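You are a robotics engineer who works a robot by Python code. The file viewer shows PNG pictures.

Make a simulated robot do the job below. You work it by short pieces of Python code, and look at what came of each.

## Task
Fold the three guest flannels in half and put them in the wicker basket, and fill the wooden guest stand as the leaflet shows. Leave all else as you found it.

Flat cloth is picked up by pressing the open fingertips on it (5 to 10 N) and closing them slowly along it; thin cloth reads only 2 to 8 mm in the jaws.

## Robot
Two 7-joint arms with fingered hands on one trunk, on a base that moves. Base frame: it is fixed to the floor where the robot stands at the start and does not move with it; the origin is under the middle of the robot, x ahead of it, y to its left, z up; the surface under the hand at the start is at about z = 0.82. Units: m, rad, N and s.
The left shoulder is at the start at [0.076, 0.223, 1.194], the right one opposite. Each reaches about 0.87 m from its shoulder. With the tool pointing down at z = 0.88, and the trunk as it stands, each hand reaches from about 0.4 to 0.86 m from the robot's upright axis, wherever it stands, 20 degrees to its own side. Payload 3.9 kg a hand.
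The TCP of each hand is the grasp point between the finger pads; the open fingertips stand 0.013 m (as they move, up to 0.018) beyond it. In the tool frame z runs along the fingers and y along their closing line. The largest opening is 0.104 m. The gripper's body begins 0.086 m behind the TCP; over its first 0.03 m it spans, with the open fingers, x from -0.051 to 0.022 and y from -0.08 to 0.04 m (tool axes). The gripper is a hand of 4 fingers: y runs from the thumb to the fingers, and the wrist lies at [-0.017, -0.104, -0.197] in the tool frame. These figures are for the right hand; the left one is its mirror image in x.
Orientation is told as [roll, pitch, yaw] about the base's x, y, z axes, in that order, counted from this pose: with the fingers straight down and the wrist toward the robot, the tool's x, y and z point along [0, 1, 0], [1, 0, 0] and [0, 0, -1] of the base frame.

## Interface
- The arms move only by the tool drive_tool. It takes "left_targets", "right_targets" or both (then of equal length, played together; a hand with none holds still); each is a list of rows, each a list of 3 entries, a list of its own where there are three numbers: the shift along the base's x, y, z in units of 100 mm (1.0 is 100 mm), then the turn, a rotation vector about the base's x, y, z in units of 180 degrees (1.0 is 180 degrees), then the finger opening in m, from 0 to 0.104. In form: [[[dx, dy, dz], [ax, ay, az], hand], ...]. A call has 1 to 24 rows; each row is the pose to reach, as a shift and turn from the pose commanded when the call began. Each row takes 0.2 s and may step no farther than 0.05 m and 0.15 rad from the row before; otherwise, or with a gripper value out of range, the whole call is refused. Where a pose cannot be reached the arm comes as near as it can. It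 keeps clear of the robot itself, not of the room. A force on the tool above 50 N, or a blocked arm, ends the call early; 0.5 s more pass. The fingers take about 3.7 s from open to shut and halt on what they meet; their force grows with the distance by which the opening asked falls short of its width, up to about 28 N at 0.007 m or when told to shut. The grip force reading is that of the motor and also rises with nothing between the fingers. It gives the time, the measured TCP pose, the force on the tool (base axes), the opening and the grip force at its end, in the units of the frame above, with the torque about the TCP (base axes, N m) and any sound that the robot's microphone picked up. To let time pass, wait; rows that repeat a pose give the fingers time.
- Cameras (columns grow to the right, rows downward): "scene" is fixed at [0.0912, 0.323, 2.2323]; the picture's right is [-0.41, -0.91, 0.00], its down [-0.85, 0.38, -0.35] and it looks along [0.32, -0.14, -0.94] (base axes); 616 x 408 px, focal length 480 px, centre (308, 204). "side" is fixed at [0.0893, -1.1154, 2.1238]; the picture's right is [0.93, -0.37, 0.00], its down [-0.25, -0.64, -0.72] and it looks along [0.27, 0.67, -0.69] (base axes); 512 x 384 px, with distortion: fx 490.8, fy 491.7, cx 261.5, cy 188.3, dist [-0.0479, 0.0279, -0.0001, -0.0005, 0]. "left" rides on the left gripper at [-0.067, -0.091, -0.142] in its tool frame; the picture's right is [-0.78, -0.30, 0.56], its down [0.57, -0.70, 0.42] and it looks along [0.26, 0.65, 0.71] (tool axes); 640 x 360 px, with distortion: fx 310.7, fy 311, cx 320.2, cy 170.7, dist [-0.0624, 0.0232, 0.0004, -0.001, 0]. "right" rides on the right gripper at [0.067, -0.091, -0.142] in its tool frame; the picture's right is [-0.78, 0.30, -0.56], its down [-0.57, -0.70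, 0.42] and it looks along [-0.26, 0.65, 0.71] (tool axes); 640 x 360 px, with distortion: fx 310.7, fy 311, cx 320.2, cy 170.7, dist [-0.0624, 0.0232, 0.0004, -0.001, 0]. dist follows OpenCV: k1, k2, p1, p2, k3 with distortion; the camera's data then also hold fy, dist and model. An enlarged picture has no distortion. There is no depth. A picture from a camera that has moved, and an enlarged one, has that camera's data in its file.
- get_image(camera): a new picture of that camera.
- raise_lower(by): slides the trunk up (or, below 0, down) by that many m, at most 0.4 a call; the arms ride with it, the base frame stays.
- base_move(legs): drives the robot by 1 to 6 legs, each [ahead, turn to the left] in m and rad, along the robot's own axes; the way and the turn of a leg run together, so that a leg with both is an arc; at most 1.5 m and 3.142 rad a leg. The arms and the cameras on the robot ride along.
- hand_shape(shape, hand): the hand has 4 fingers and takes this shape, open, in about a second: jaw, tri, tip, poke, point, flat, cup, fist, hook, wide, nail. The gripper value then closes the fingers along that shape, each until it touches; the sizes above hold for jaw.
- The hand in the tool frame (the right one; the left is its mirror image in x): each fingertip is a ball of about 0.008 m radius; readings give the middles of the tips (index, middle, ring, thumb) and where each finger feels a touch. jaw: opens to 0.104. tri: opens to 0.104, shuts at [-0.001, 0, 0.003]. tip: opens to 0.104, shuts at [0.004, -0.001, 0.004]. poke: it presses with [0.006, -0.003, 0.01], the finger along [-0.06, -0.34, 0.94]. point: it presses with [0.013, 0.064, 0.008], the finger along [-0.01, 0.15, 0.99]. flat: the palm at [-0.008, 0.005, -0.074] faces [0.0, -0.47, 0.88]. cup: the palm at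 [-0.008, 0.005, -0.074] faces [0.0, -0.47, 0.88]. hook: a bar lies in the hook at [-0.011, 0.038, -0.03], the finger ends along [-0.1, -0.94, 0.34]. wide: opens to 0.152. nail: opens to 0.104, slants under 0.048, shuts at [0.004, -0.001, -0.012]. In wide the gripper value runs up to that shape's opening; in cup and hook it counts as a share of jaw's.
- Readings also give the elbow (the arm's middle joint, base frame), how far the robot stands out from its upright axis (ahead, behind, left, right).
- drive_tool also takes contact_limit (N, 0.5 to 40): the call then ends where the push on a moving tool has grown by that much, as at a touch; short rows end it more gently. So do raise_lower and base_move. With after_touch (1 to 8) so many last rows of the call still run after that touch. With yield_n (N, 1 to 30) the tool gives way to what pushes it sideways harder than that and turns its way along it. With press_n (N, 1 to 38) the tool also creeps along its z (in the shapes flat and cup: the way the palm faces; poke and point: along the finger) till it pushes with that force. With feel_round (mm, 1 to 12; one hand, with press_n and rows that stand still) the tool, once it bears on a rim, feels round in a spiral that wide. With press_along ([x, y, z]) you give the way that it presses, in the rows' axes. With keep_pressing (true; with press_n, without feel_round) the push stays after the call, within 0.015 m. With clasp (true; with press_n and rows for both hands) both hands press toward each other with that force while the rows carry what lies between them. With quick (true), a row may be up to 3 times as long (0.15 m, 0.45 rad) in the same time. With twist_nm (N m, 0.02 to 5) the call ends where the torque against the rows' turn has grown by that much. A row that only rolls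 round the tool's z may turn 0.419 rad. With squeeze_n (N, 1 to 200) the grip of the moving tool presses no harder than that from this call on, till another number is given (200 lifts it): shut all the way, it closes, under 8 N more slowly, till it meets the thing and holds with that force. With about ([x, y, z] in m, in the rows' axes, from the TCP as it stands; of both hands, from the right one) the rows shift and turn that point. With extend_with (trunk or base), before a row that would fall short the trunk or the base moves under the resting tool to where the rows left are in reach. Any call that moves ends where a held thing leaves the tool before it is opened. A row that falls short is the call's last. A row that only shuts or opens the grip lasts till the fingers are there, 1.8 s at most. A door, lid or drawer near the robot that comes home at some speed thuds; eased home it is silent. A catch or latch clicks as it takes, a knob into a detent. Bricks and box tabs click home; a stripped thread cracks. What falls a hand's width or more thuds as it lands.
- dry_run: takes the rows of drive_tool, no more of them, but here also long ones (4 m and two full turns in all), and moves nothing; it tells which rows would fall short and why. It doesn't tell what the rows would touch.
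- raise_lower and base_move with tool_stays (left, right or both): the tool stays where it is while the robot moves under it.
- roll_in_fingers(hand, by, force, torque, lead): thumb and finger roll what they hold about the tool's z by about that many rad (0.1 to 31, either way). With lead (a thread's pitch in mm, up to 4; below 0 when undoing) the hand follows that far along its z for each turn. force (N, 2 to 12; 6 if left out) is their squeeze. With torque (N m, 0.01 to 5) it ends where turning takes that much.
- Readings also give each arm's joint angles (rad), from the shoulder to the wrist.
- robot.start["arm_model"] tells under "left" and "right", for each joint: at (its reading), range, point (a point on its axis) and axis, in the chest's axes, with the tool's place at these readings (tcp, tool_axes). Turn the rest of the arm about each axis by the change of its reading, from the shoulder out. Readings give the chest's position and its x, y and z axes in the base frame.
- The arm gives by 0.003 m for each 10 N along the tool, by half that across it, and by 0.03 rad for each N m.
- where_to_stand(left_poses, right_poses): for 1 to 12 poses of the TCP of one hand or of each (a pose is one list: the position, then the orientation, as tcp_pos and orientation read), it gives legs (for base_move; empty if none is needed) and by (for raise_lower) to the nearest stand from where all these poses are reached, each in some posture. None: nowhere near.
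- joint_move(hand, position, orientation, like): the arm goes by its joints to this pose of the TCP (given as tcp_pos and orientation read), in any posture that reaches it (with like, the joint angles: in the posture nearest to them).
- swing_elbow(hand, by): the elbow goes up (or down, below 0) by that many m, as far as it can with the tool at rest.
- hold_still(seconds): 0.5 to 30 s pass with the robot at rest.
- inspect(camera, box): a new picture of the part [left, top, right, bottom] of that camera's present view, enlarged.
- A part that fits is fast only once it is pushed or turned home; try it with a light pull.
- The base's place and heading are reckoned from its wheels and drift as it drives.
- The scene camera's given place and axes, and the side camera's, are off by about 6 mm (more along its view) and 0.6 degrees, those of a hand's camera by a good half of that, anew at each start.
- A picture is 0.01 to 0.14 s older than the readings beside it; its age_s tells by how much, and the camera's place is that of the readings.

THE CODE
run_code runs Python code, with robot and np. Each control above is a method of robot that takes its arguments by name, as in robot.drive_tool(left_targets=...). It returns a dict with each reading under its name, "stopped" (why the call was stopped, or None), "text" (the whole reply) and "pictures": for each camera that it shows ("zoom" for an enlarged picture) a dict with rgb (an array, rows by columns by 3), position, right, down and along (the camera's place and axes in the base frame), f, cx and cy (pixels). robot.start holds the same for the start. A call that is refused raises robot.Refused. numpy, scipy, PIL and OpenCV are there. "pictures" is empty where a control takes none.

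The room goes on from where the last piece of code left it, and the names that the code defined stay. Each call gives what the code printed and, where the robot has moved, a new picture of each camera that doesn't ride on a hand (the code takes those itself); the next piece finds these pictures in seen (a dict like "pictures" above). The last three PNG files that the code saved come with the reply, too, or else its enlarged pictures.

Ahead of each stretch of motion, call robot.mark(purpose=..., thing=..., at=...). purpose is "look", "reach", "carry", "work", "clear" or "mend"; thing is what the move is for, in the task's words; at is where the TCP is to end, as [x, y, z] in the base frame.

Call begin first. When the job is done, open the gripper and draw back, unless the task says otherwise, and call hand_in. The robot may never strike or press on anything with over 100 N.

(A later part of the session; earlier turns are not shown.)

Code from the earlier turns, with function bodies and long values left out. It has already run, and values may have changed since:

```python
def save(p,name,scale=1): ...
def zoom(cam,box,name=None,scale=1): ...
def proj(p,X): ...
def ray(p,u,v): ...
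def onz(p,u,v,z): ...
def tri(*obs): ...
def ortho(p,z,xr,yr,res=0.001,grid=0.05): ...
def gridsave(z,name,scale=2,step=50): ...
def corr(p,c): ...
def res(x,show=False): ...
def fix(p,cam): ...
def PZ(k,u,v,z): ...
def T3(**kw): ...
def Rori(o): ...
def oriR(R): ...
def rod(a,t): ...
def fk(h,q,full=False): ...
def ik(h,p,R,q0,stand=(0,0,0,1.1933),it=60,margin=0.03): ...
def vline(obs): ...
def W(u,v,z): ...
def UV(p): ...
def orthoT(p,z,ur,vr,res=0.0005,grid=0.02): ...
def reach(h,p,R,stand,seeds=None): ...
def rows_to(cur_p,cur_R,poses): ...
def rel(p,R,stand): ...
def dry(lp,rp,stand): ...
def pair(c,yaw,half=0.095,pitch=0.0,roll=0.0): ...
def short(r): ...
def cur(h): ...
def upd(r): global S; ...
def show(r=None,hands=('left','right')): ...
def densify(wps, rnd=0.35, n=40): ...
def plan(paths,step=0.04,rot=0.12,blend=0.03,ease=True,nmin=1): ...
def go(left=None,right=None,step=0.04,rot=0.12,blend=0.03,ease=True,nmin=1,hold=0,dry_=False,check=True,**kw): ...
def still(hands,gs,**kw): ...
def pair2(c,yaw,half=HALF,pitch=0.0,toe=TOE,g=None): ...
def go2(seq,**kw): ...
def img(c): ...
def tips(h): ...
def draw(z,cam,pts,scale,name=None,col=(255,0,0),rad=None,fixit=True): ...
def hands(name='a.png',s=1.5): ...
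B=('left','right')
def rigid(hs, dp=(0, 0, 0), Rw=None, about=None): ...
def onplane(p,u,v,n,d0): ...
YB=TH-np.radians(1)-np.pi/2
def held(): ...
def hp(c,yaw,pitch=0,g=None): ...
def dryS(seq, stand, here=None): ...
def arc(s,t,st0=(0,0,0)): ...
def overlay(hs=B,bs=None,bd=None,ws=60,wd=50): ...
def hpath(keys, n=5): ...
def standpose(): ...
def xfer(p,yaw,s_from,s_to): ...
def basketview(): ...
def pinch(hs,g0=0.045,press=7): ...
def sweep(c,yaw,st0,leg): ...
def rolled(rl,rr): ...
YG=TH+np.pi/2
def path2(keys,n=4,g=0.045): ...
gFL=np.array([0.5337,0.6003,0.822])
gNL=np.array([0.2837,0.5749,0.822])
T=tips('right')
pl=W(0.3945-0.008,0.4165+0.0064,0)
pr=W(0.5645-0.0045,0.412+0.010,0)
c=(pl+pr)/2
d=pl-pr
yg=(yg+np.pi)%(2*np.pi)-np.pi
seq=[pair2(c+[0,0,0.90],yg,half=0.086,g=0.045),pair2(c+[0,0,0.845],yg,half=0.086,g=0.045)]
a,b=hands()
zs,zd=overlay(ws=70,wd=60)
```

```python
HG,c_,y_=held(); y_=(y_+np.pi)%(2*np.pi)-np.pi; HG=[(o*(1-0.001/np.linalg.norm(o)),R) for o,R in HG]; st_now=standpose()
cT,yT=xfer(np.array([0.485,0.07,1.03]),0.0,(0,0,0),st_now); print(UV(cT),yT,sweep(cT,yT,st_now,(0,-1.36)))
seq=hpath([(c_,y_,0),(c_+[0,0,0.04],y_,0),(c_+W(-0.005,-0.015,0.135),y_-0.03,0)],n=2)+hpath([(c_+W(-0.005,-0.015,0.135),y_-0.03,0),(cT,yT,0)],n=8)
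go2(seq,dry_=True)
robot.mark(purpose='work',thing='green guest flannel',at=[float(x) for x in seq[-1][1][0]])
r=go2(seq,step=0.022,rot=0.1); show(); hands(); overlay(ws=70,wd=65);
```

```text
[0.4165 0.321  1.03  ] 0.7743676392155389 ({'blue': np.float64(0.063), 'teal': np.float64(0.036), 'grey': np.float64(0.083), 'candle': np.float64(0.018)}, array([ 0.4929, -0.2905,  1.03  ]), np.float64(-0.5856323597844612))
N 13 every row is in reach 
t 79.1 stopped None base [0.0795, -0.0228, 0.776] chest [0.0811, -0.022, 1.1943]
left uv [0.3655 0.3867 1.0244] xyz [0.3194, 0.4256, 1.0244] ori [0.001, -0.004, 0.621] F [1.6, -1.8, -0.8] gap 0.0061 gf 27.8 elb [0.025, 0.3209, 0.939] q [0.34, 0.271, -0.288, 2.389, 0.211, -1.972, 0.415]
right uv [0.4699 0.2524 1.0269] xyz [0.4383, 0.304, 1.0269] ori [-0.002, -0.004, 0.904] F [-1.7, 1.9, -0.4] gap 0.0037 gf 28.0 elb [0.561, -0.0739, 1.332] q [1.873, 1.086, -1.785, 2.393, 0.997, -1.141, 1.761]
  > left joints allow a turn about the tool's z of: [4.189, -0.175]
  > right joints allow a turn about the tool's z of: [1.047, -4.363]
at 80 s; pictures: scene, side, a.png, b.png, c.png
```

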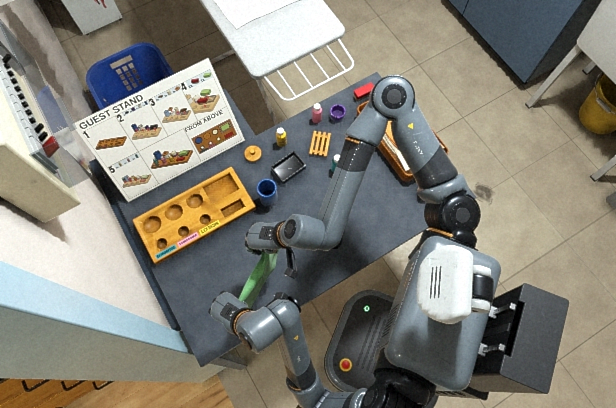

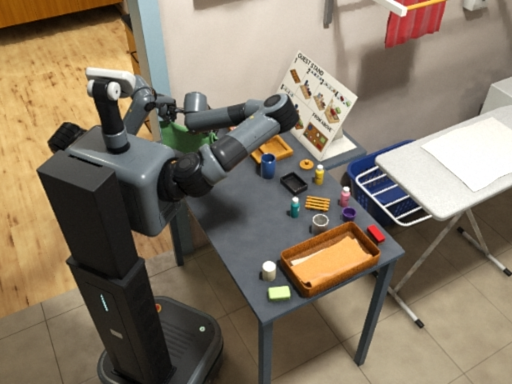

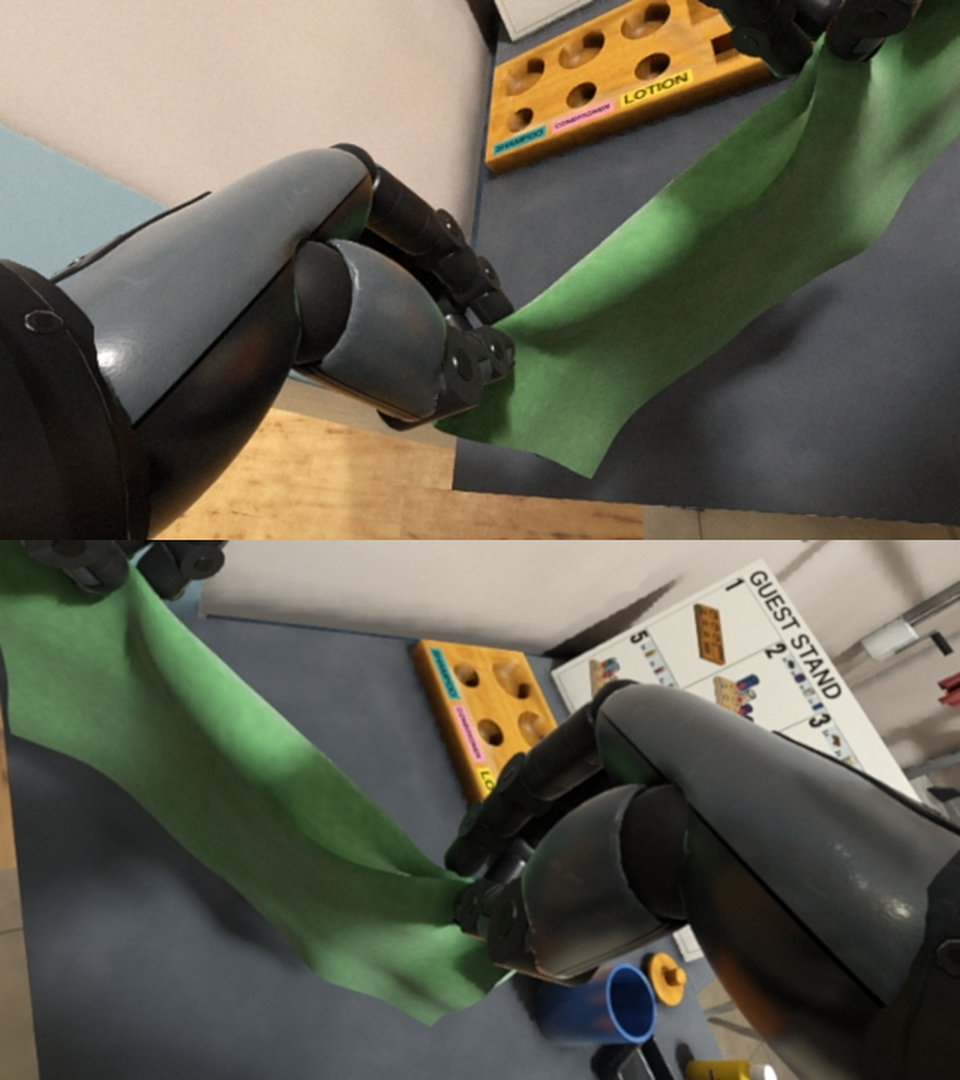

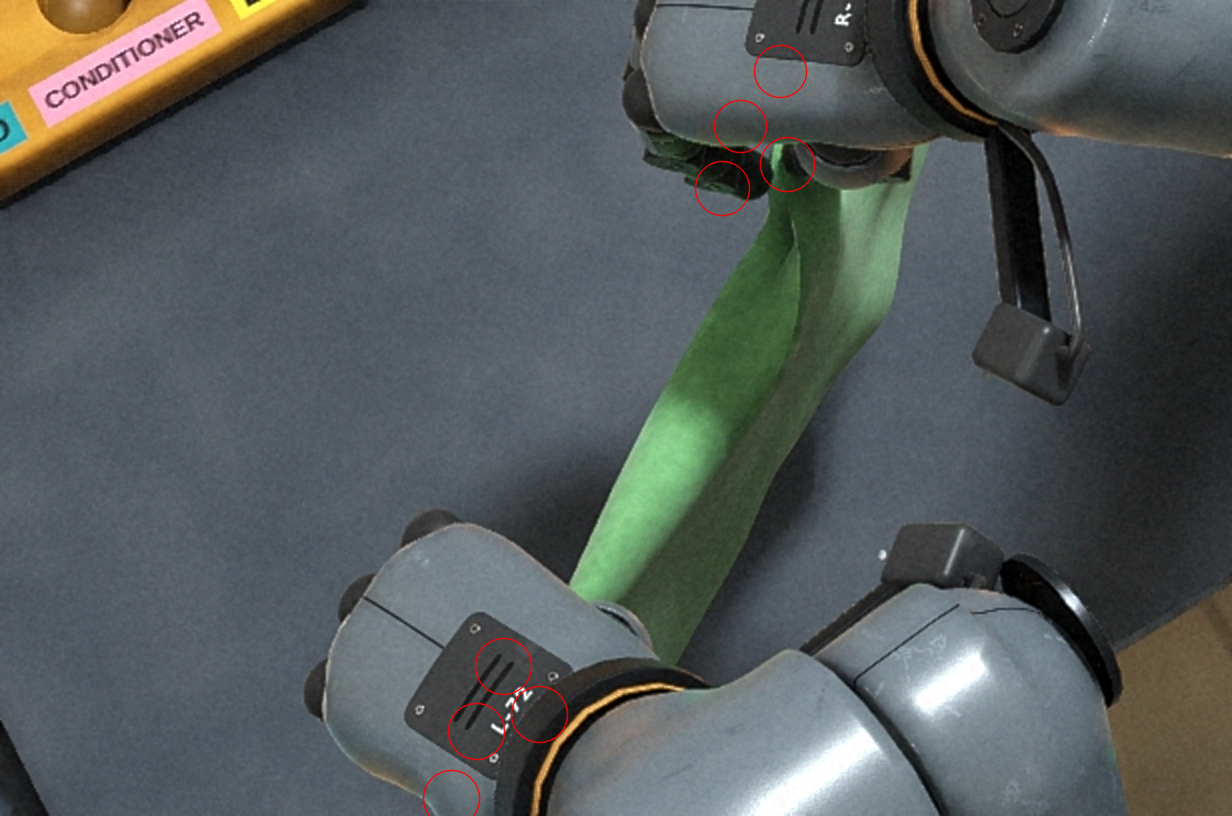

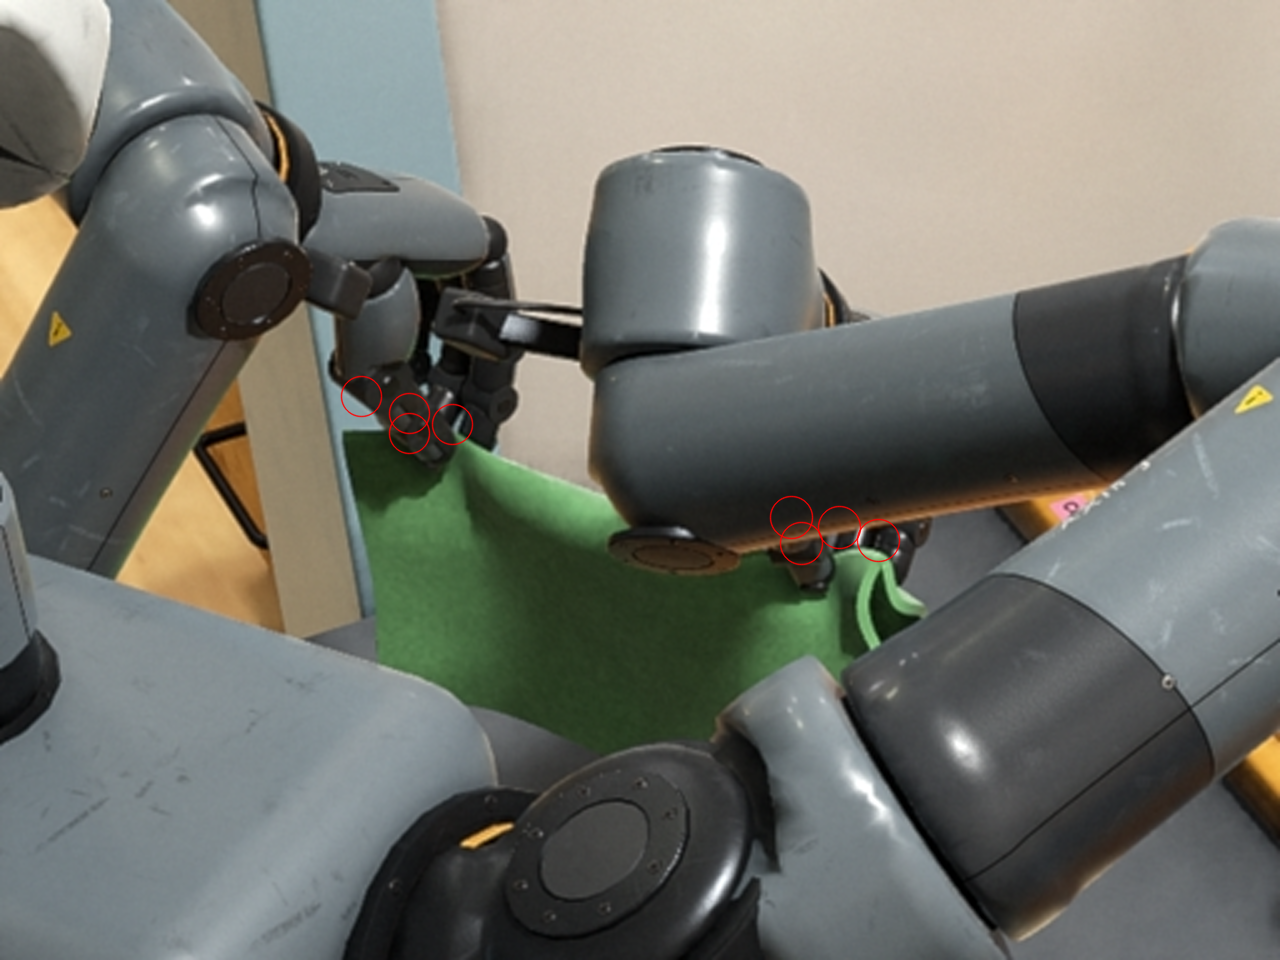

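```python
HG,c_,y_=held(); st_now=standpose(); st_=(st_now[0],st_now[1],-0.58)
seq=[hp(W(0.6,-0.28,1.025),YB+0.35),hp(W(0.636,-0.27,1.02),YB),hp(W(0.636,-0.275,0.98),YB),hp(W(0.636,-0.33,0.935),YB),hp(W(0.636,-0.375,0.885),YB),hp(W(0.636,-0.39,0.93),YB)]
t=dryS(seq,st_,st_now); print(t)
if 'every row' in t:
    robot.mark(purpose='carry',thing='green guest flannel',at=[0.58,-0.205,1.02])
    r=upd(robot.base_move(legs=[[0.0,float(-0.58-st_now[2])]])); show(); a,b=hands(); zs,zd=overlay(ws=75,wd=70)
```

```text
every row is in reach 
t 83.9 stopped None base [0.0786, -0.0206, -0.61] chest [0.0813, -0.0219, 1.1943]
left uv [ 0.5408 -0.2384  1.0246] xyz [0.5643, -0.1756, 1.0246] ori [0.0, -0.003, -0.764] F [-2.4, -2.8, -0.3] gap 0.0058 gf 27.9 elb [0.4079, 0.094, 0.94] q [0.344, 0.269, -0.29, 2.388, 0.209, -1.974, 0.417]
right uv [ 0.4285 -0.3642  1.0266] xyz [0.467, -0.3133, 1.0266] ori [0.002, -0.003, -0.485] F [2.6, 2.9, -0.3] gap 0.0017 gf 27.7 elb [0.1169, -0.5039, 1.3309] q [1.869, 1.086, -1.784, 2.393, 0.993, -1.141, 1.766]
at 85 s; pictures: scene, side, a.png, b.png, c.png
```

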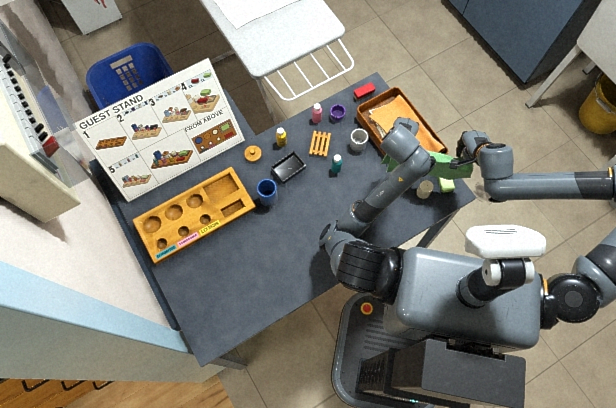

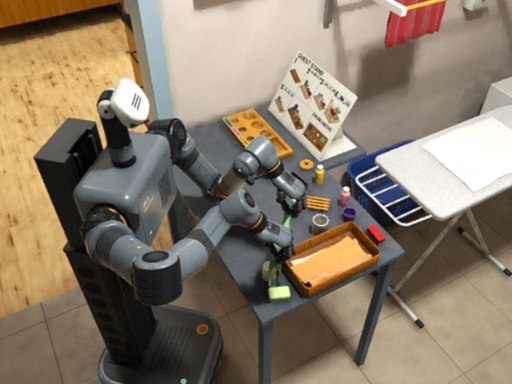

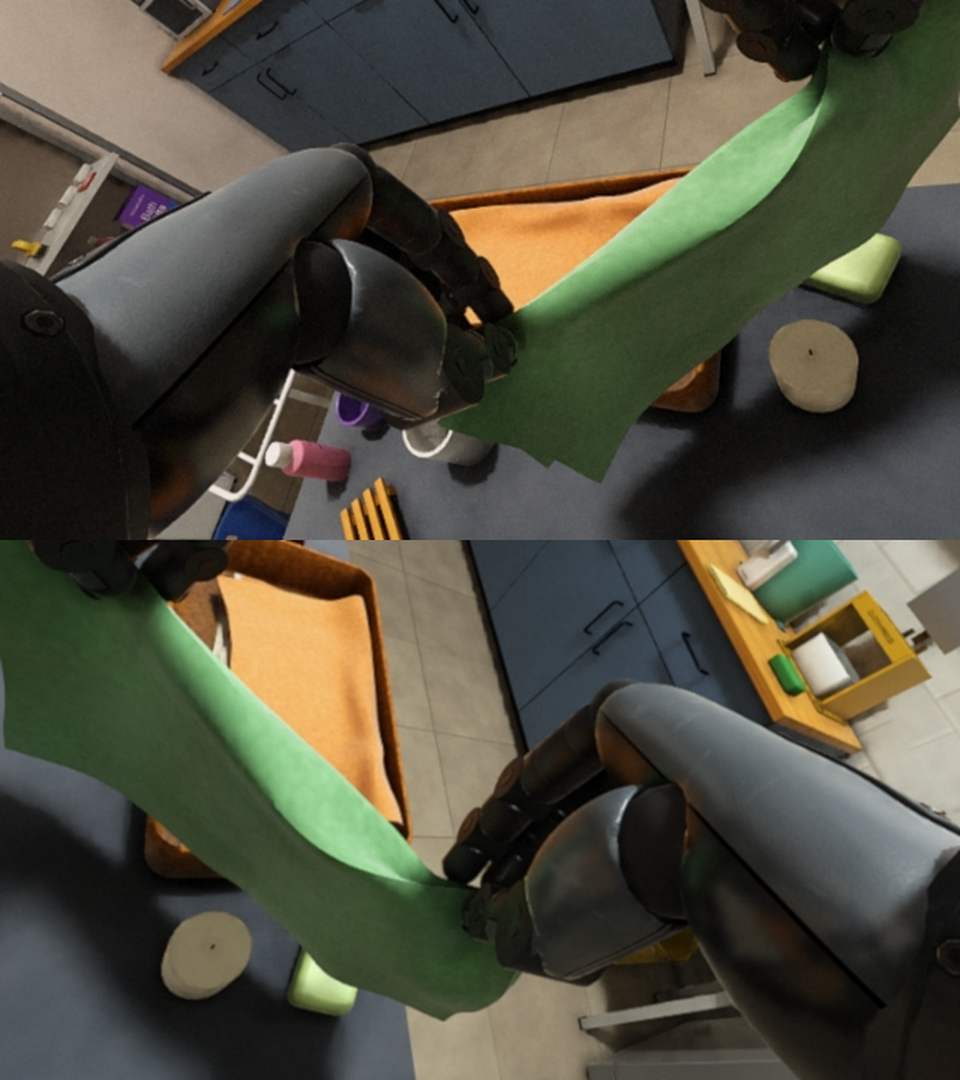

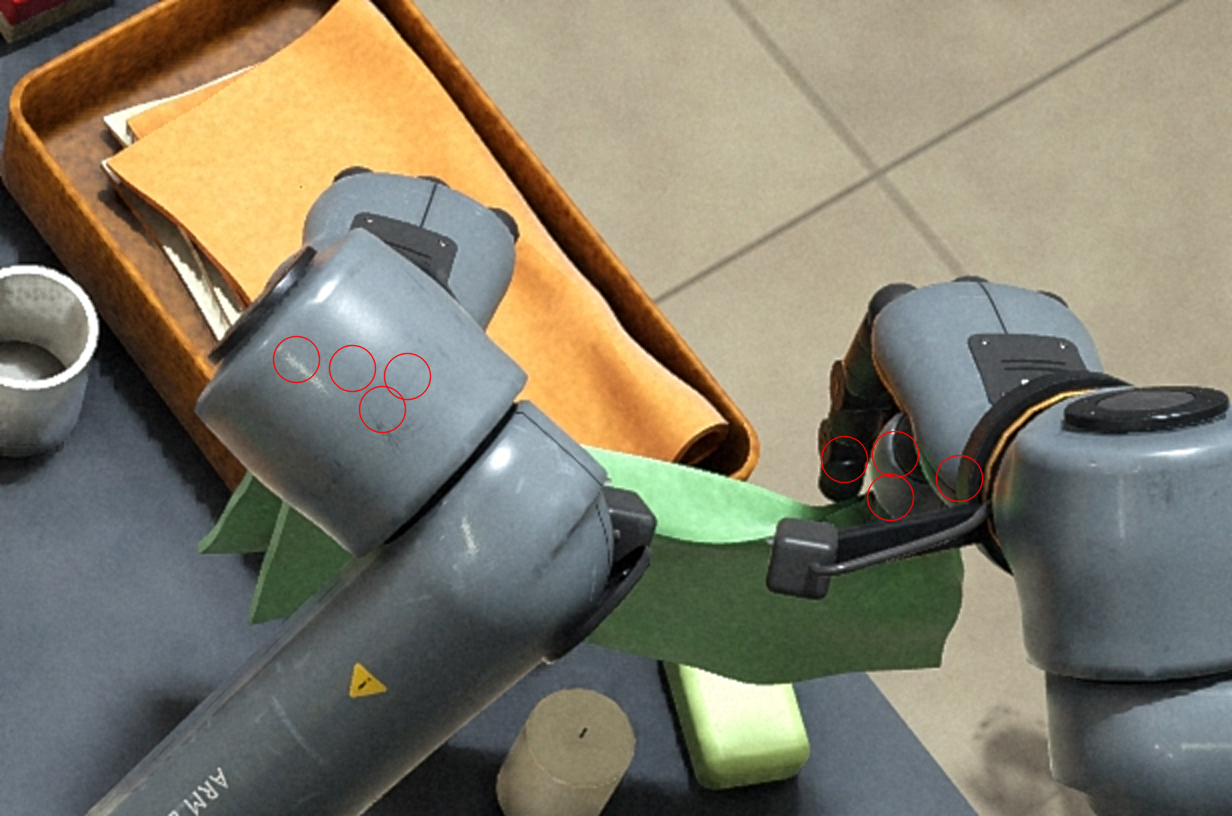

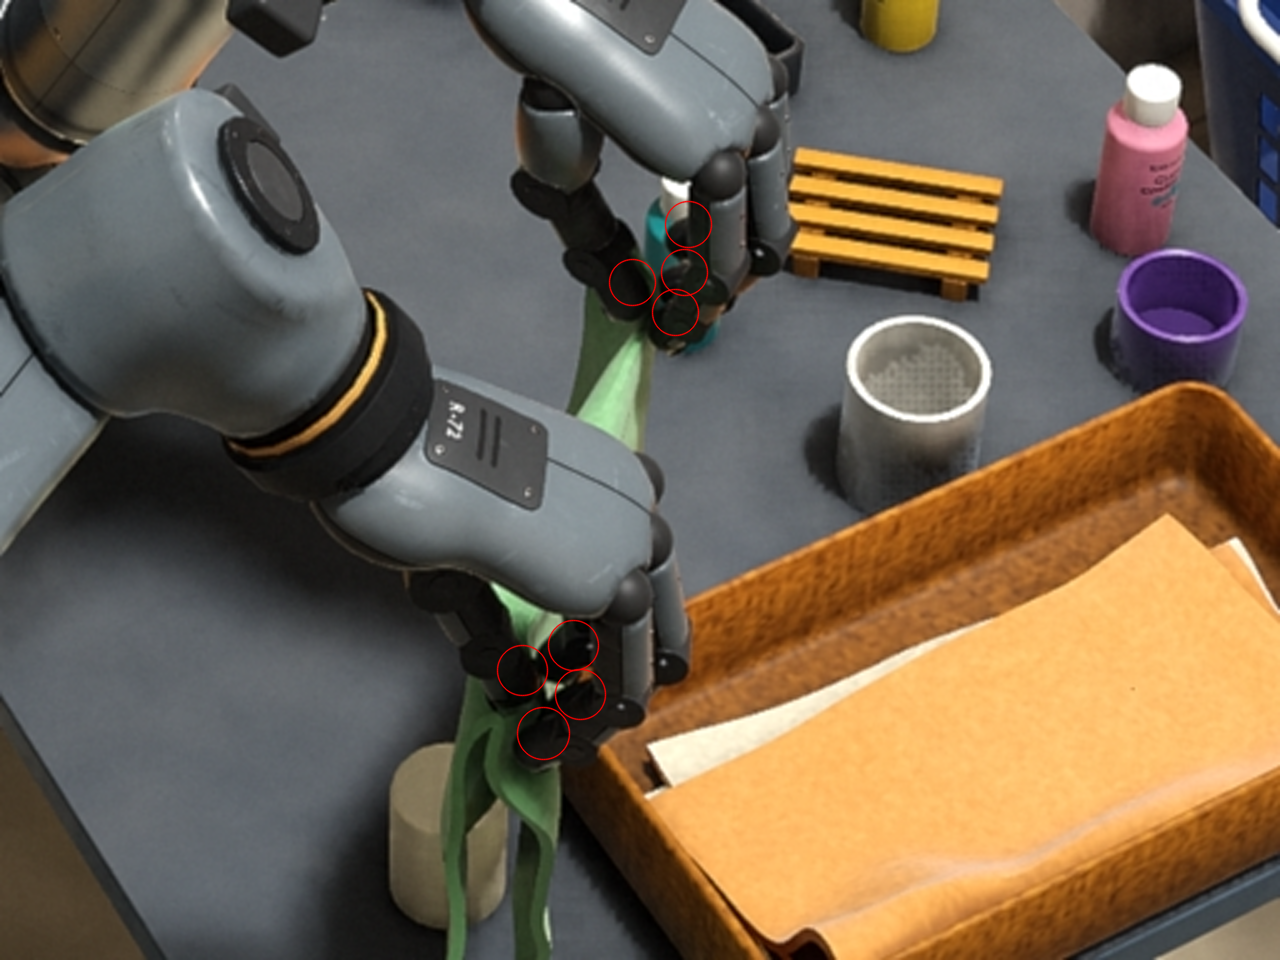

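```python
HG,c_,y_=held(); HG=[(o*(1-0.0025/np.linalg.norm(o)),R) for o,R in HG]
seq=hpath([(c_,y_,0),(W(0.641,-0.262,1.02),YB,0)],n=8)
r=go2(seq,step=0.03,rot=0.1); show(); a,b=hands(); zs,zd=overlay(ws=70,wd=70)
```

```text
t 88.3 stopped None base [0.0786, -0.0206, -0.61] chest [0.0812, -0.0219, 1.194]
left uv [ 0.7227 -0.2628  1.02  ] xyz [0.7478, -0.1793, 1.02] ori [-0.003, -0.007, -1.629] F [-3.1, 0.3, -0.5] gap 0.0058 gf 28.3 elb [0.537, 0.1469, 1.074] q [0.726, 0.801, -0.19, 1.58, 1.337, -1.553, -0.515]
right uv [ 0.5597 -0.2596  1.0209] xyz [0.5855, -0.1946, 1.0209] ori [-0.002, -0.003, -1.344] F [3.2, 0.0, 0.1] gap 0.0007 gf 28.0 elb [0.2971, -0.3329, 1.3] q [1.937, 0.202, -1.604, 1.536, 1.477, -1.695, 2.403]
  > left joints allow a turn about the tool's z of: [1.222, -0.175]
  > right joints allow a turn about the tool's z of: [0.524, -3.665]
at 89 s; pictures: scene, side, a.png, b.png, c.png
```

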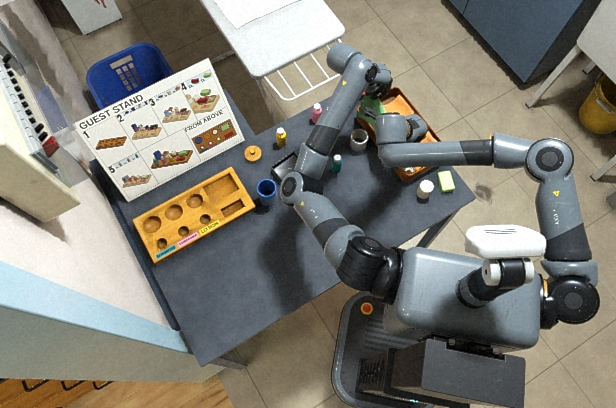

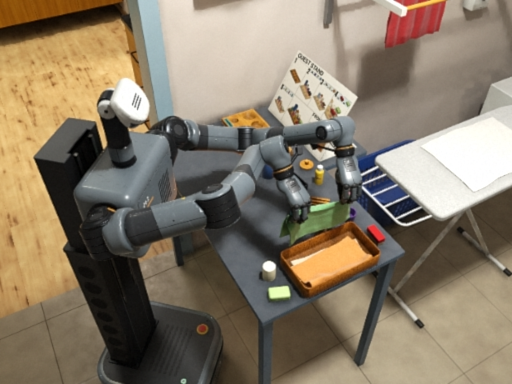

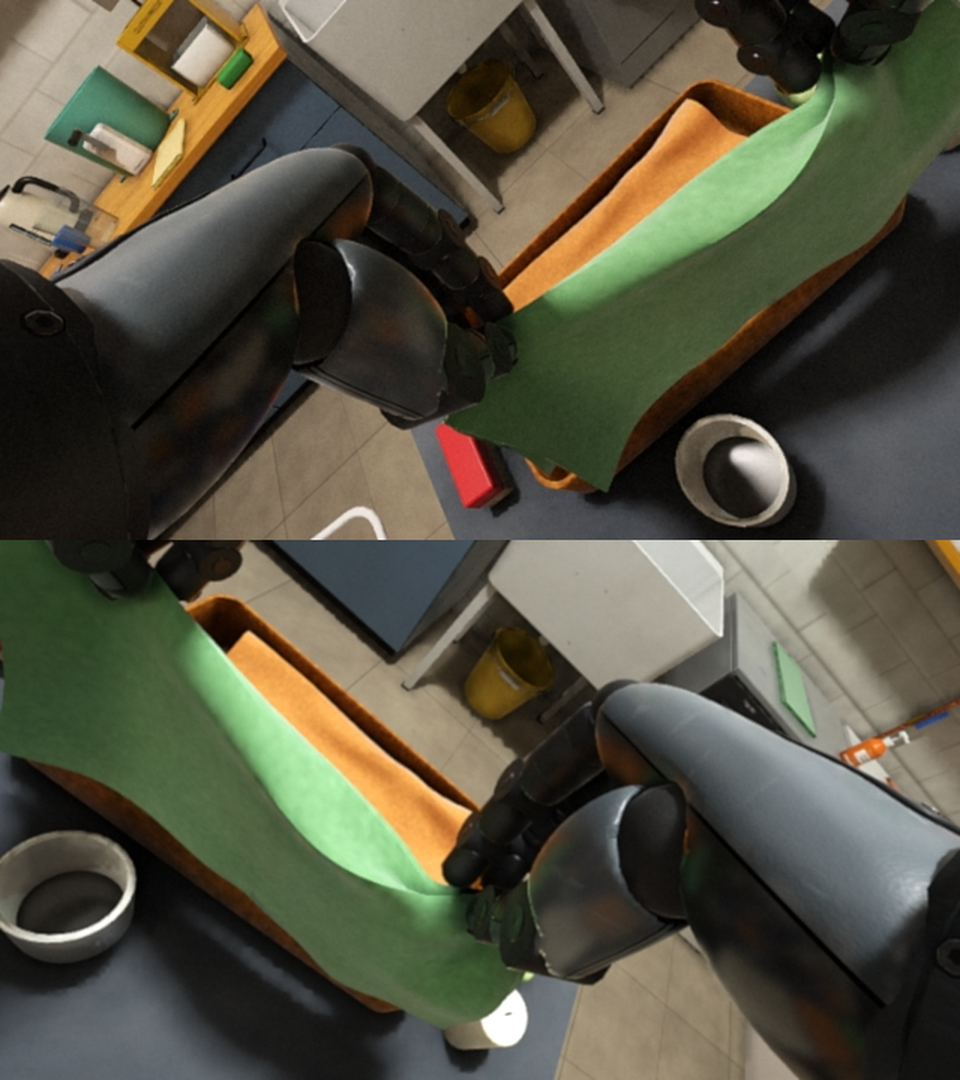

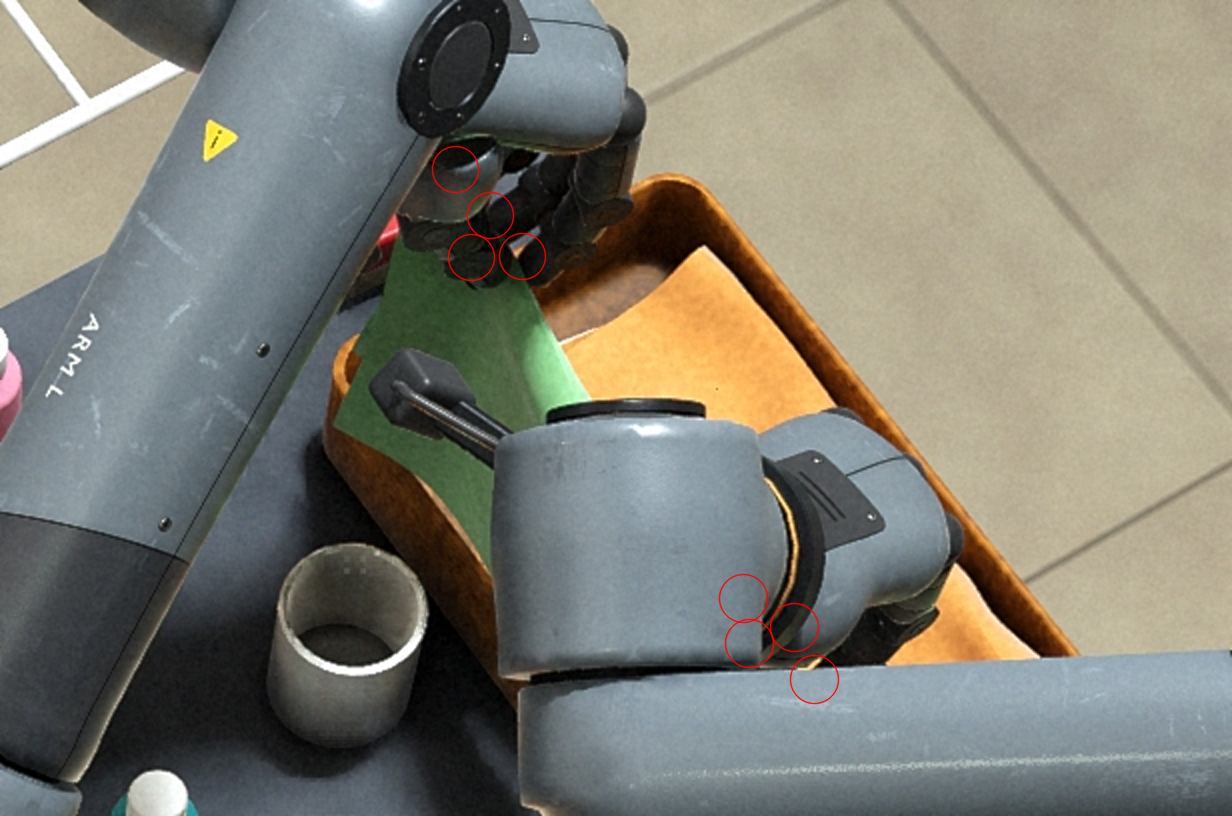

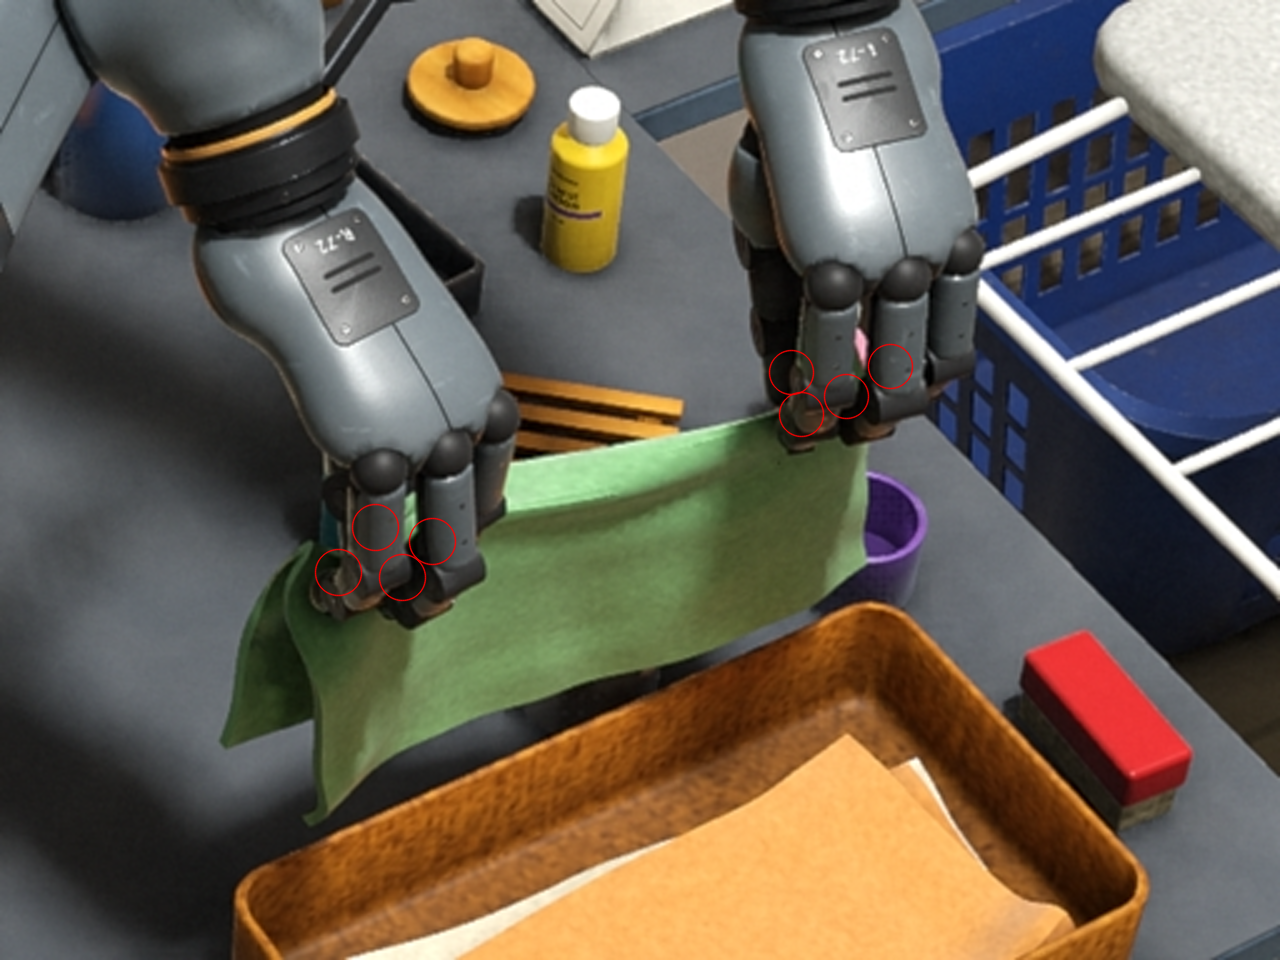

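```python
zdf=fix(zd,'side'); zsf=fix(zs,'scene')
X,e=tri((zsf,333/2,428/2),(a,607/1.5,492/1.5)); print('trail far',UV(X),e)
X,e=tri((zdf,224/2.5,745/2.5),(b,445/1.5,484/1.5)); print('trail near',UV(X),e)
for nm,p in [('lead near',(307,824)),('lead far',(866,568)),('trail near',(224,745))]:
    print(nm,[UV(onz(zdf,p[0]/2.5,p[1]/2.5,z)) for z in(0.88,0.89,0.90)])
zoom('right',[230,250,400,350],'a.png',1.5); zoom('side',[265,195,325,255],'b.png',2); zoom('left',[300,240,460,345],'c.png',1.5);
```

```text
trail far [ 0.74   -0.2258  0.9107] [0.003020592681607844, 0.003020592681607725]
trail near [ 0.5025 -0.2448  0.924 ] [0.0010627616464877717, 0.0010627616464879272]
lead near [array([ 0.5292, -0.2581,  0.88  ]), array([ 0.5247, -0.265 ,  0.89  ]), array([ 0.5201, -0.272 ,  0.9   ])]
lead far [array([ 0.7791, -0.2508,  0.88  ]), array([ 0.7725, -0.2578,  0.89  ]), array([ 0.766 , -0.2647,  0.9   ])]
trail near [array([ 0.5214, -0.2119,  0.88  ]), array([ 0.517 , -0.2192,  0.89  ]), array([ 0.5125, -0.2265,  0.9   ])]
at 89 s; pictures: a.png, b.png, c.png
```

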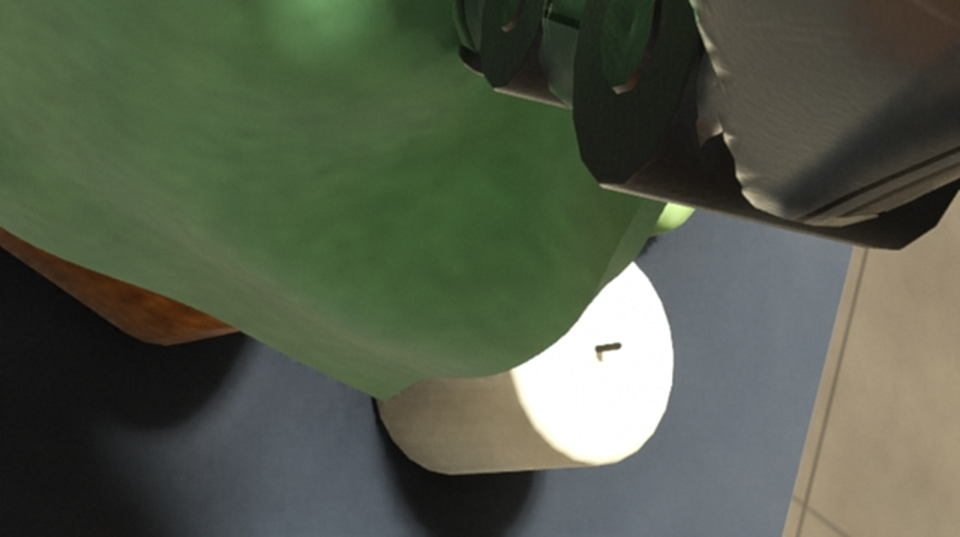

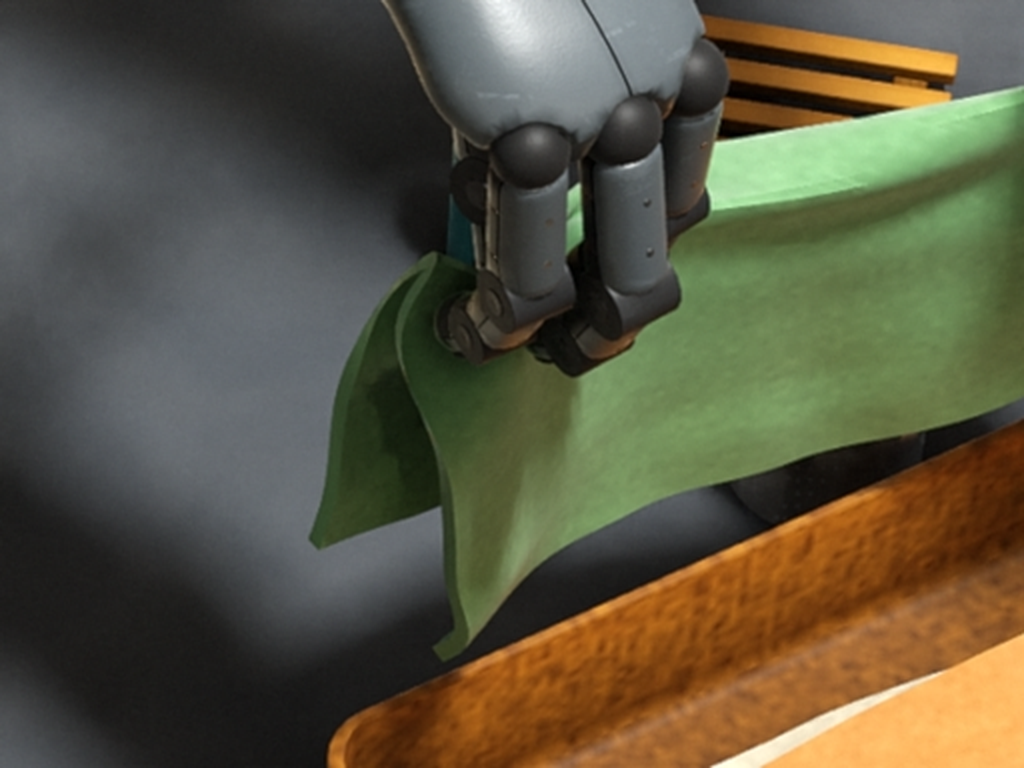

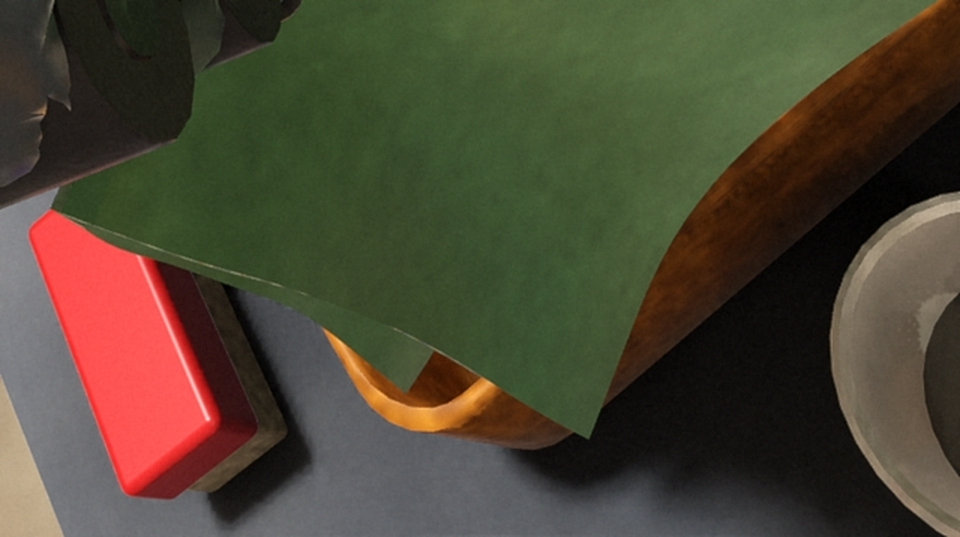

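```python
HG,c_,y_=held(); HG=[(o*(1-0.003/np.linalg.norm(o)),R) for o,R in HG]
seq=[hp(W(0.644,v_,z),YB) for v_,z in[(-0.27,1.0),(-0.276,0.974),(-0.30,0.95),(-0.336,0.925),(-0.365,0.90),(-0.379,0.885)]]
robot.mark(purpose='carry',thing='green guest flannel',at=[float(x) for x in seq[-1][1][0]])
r=go2(seq,step=0.014,blend=0.01); show(); hands(); overlay(ws=60,wd=65);
```

```text
t 92.7 stopped None base [0.0786, -0.0206, -0.61] chest [0.0813, -0.0221, 1.1944]
left uv [ 0.7222 -0.3808  0.8844] xyz [0.7607, -0.2966, 0.8844] ori [0.003, -0.005, -1.62] F [-0.6, 0.3, -0.2] gap 0.0058 gf 28.2 elb [0.524, 0.0482, 1.06] q [0.876, 0.501, -0.433, 1.093, 1.161, -1.241, -0.677]
right uv [ 0.5654 -0.3787  0.8853] xyz [0.6046, -0.3123, 0.8853] ori [-0.002, -0.003, -1.342] F [0.8, -0.1, -0.3] gap 0.0007 gf 28.0 elb [0.292, -0.376, 1.2351] q [1.712, 0.26, -1.871, 1.44, 1.265, -1.41, 2.346]
  > left joints allow a turn about the tool's z of: [0.349, -0.175]
  > right joints allow a turn about the tool's z of: [0.524, -2.967]
at 93 s; pictures: scene, side, a.png, b.png, c.png
```

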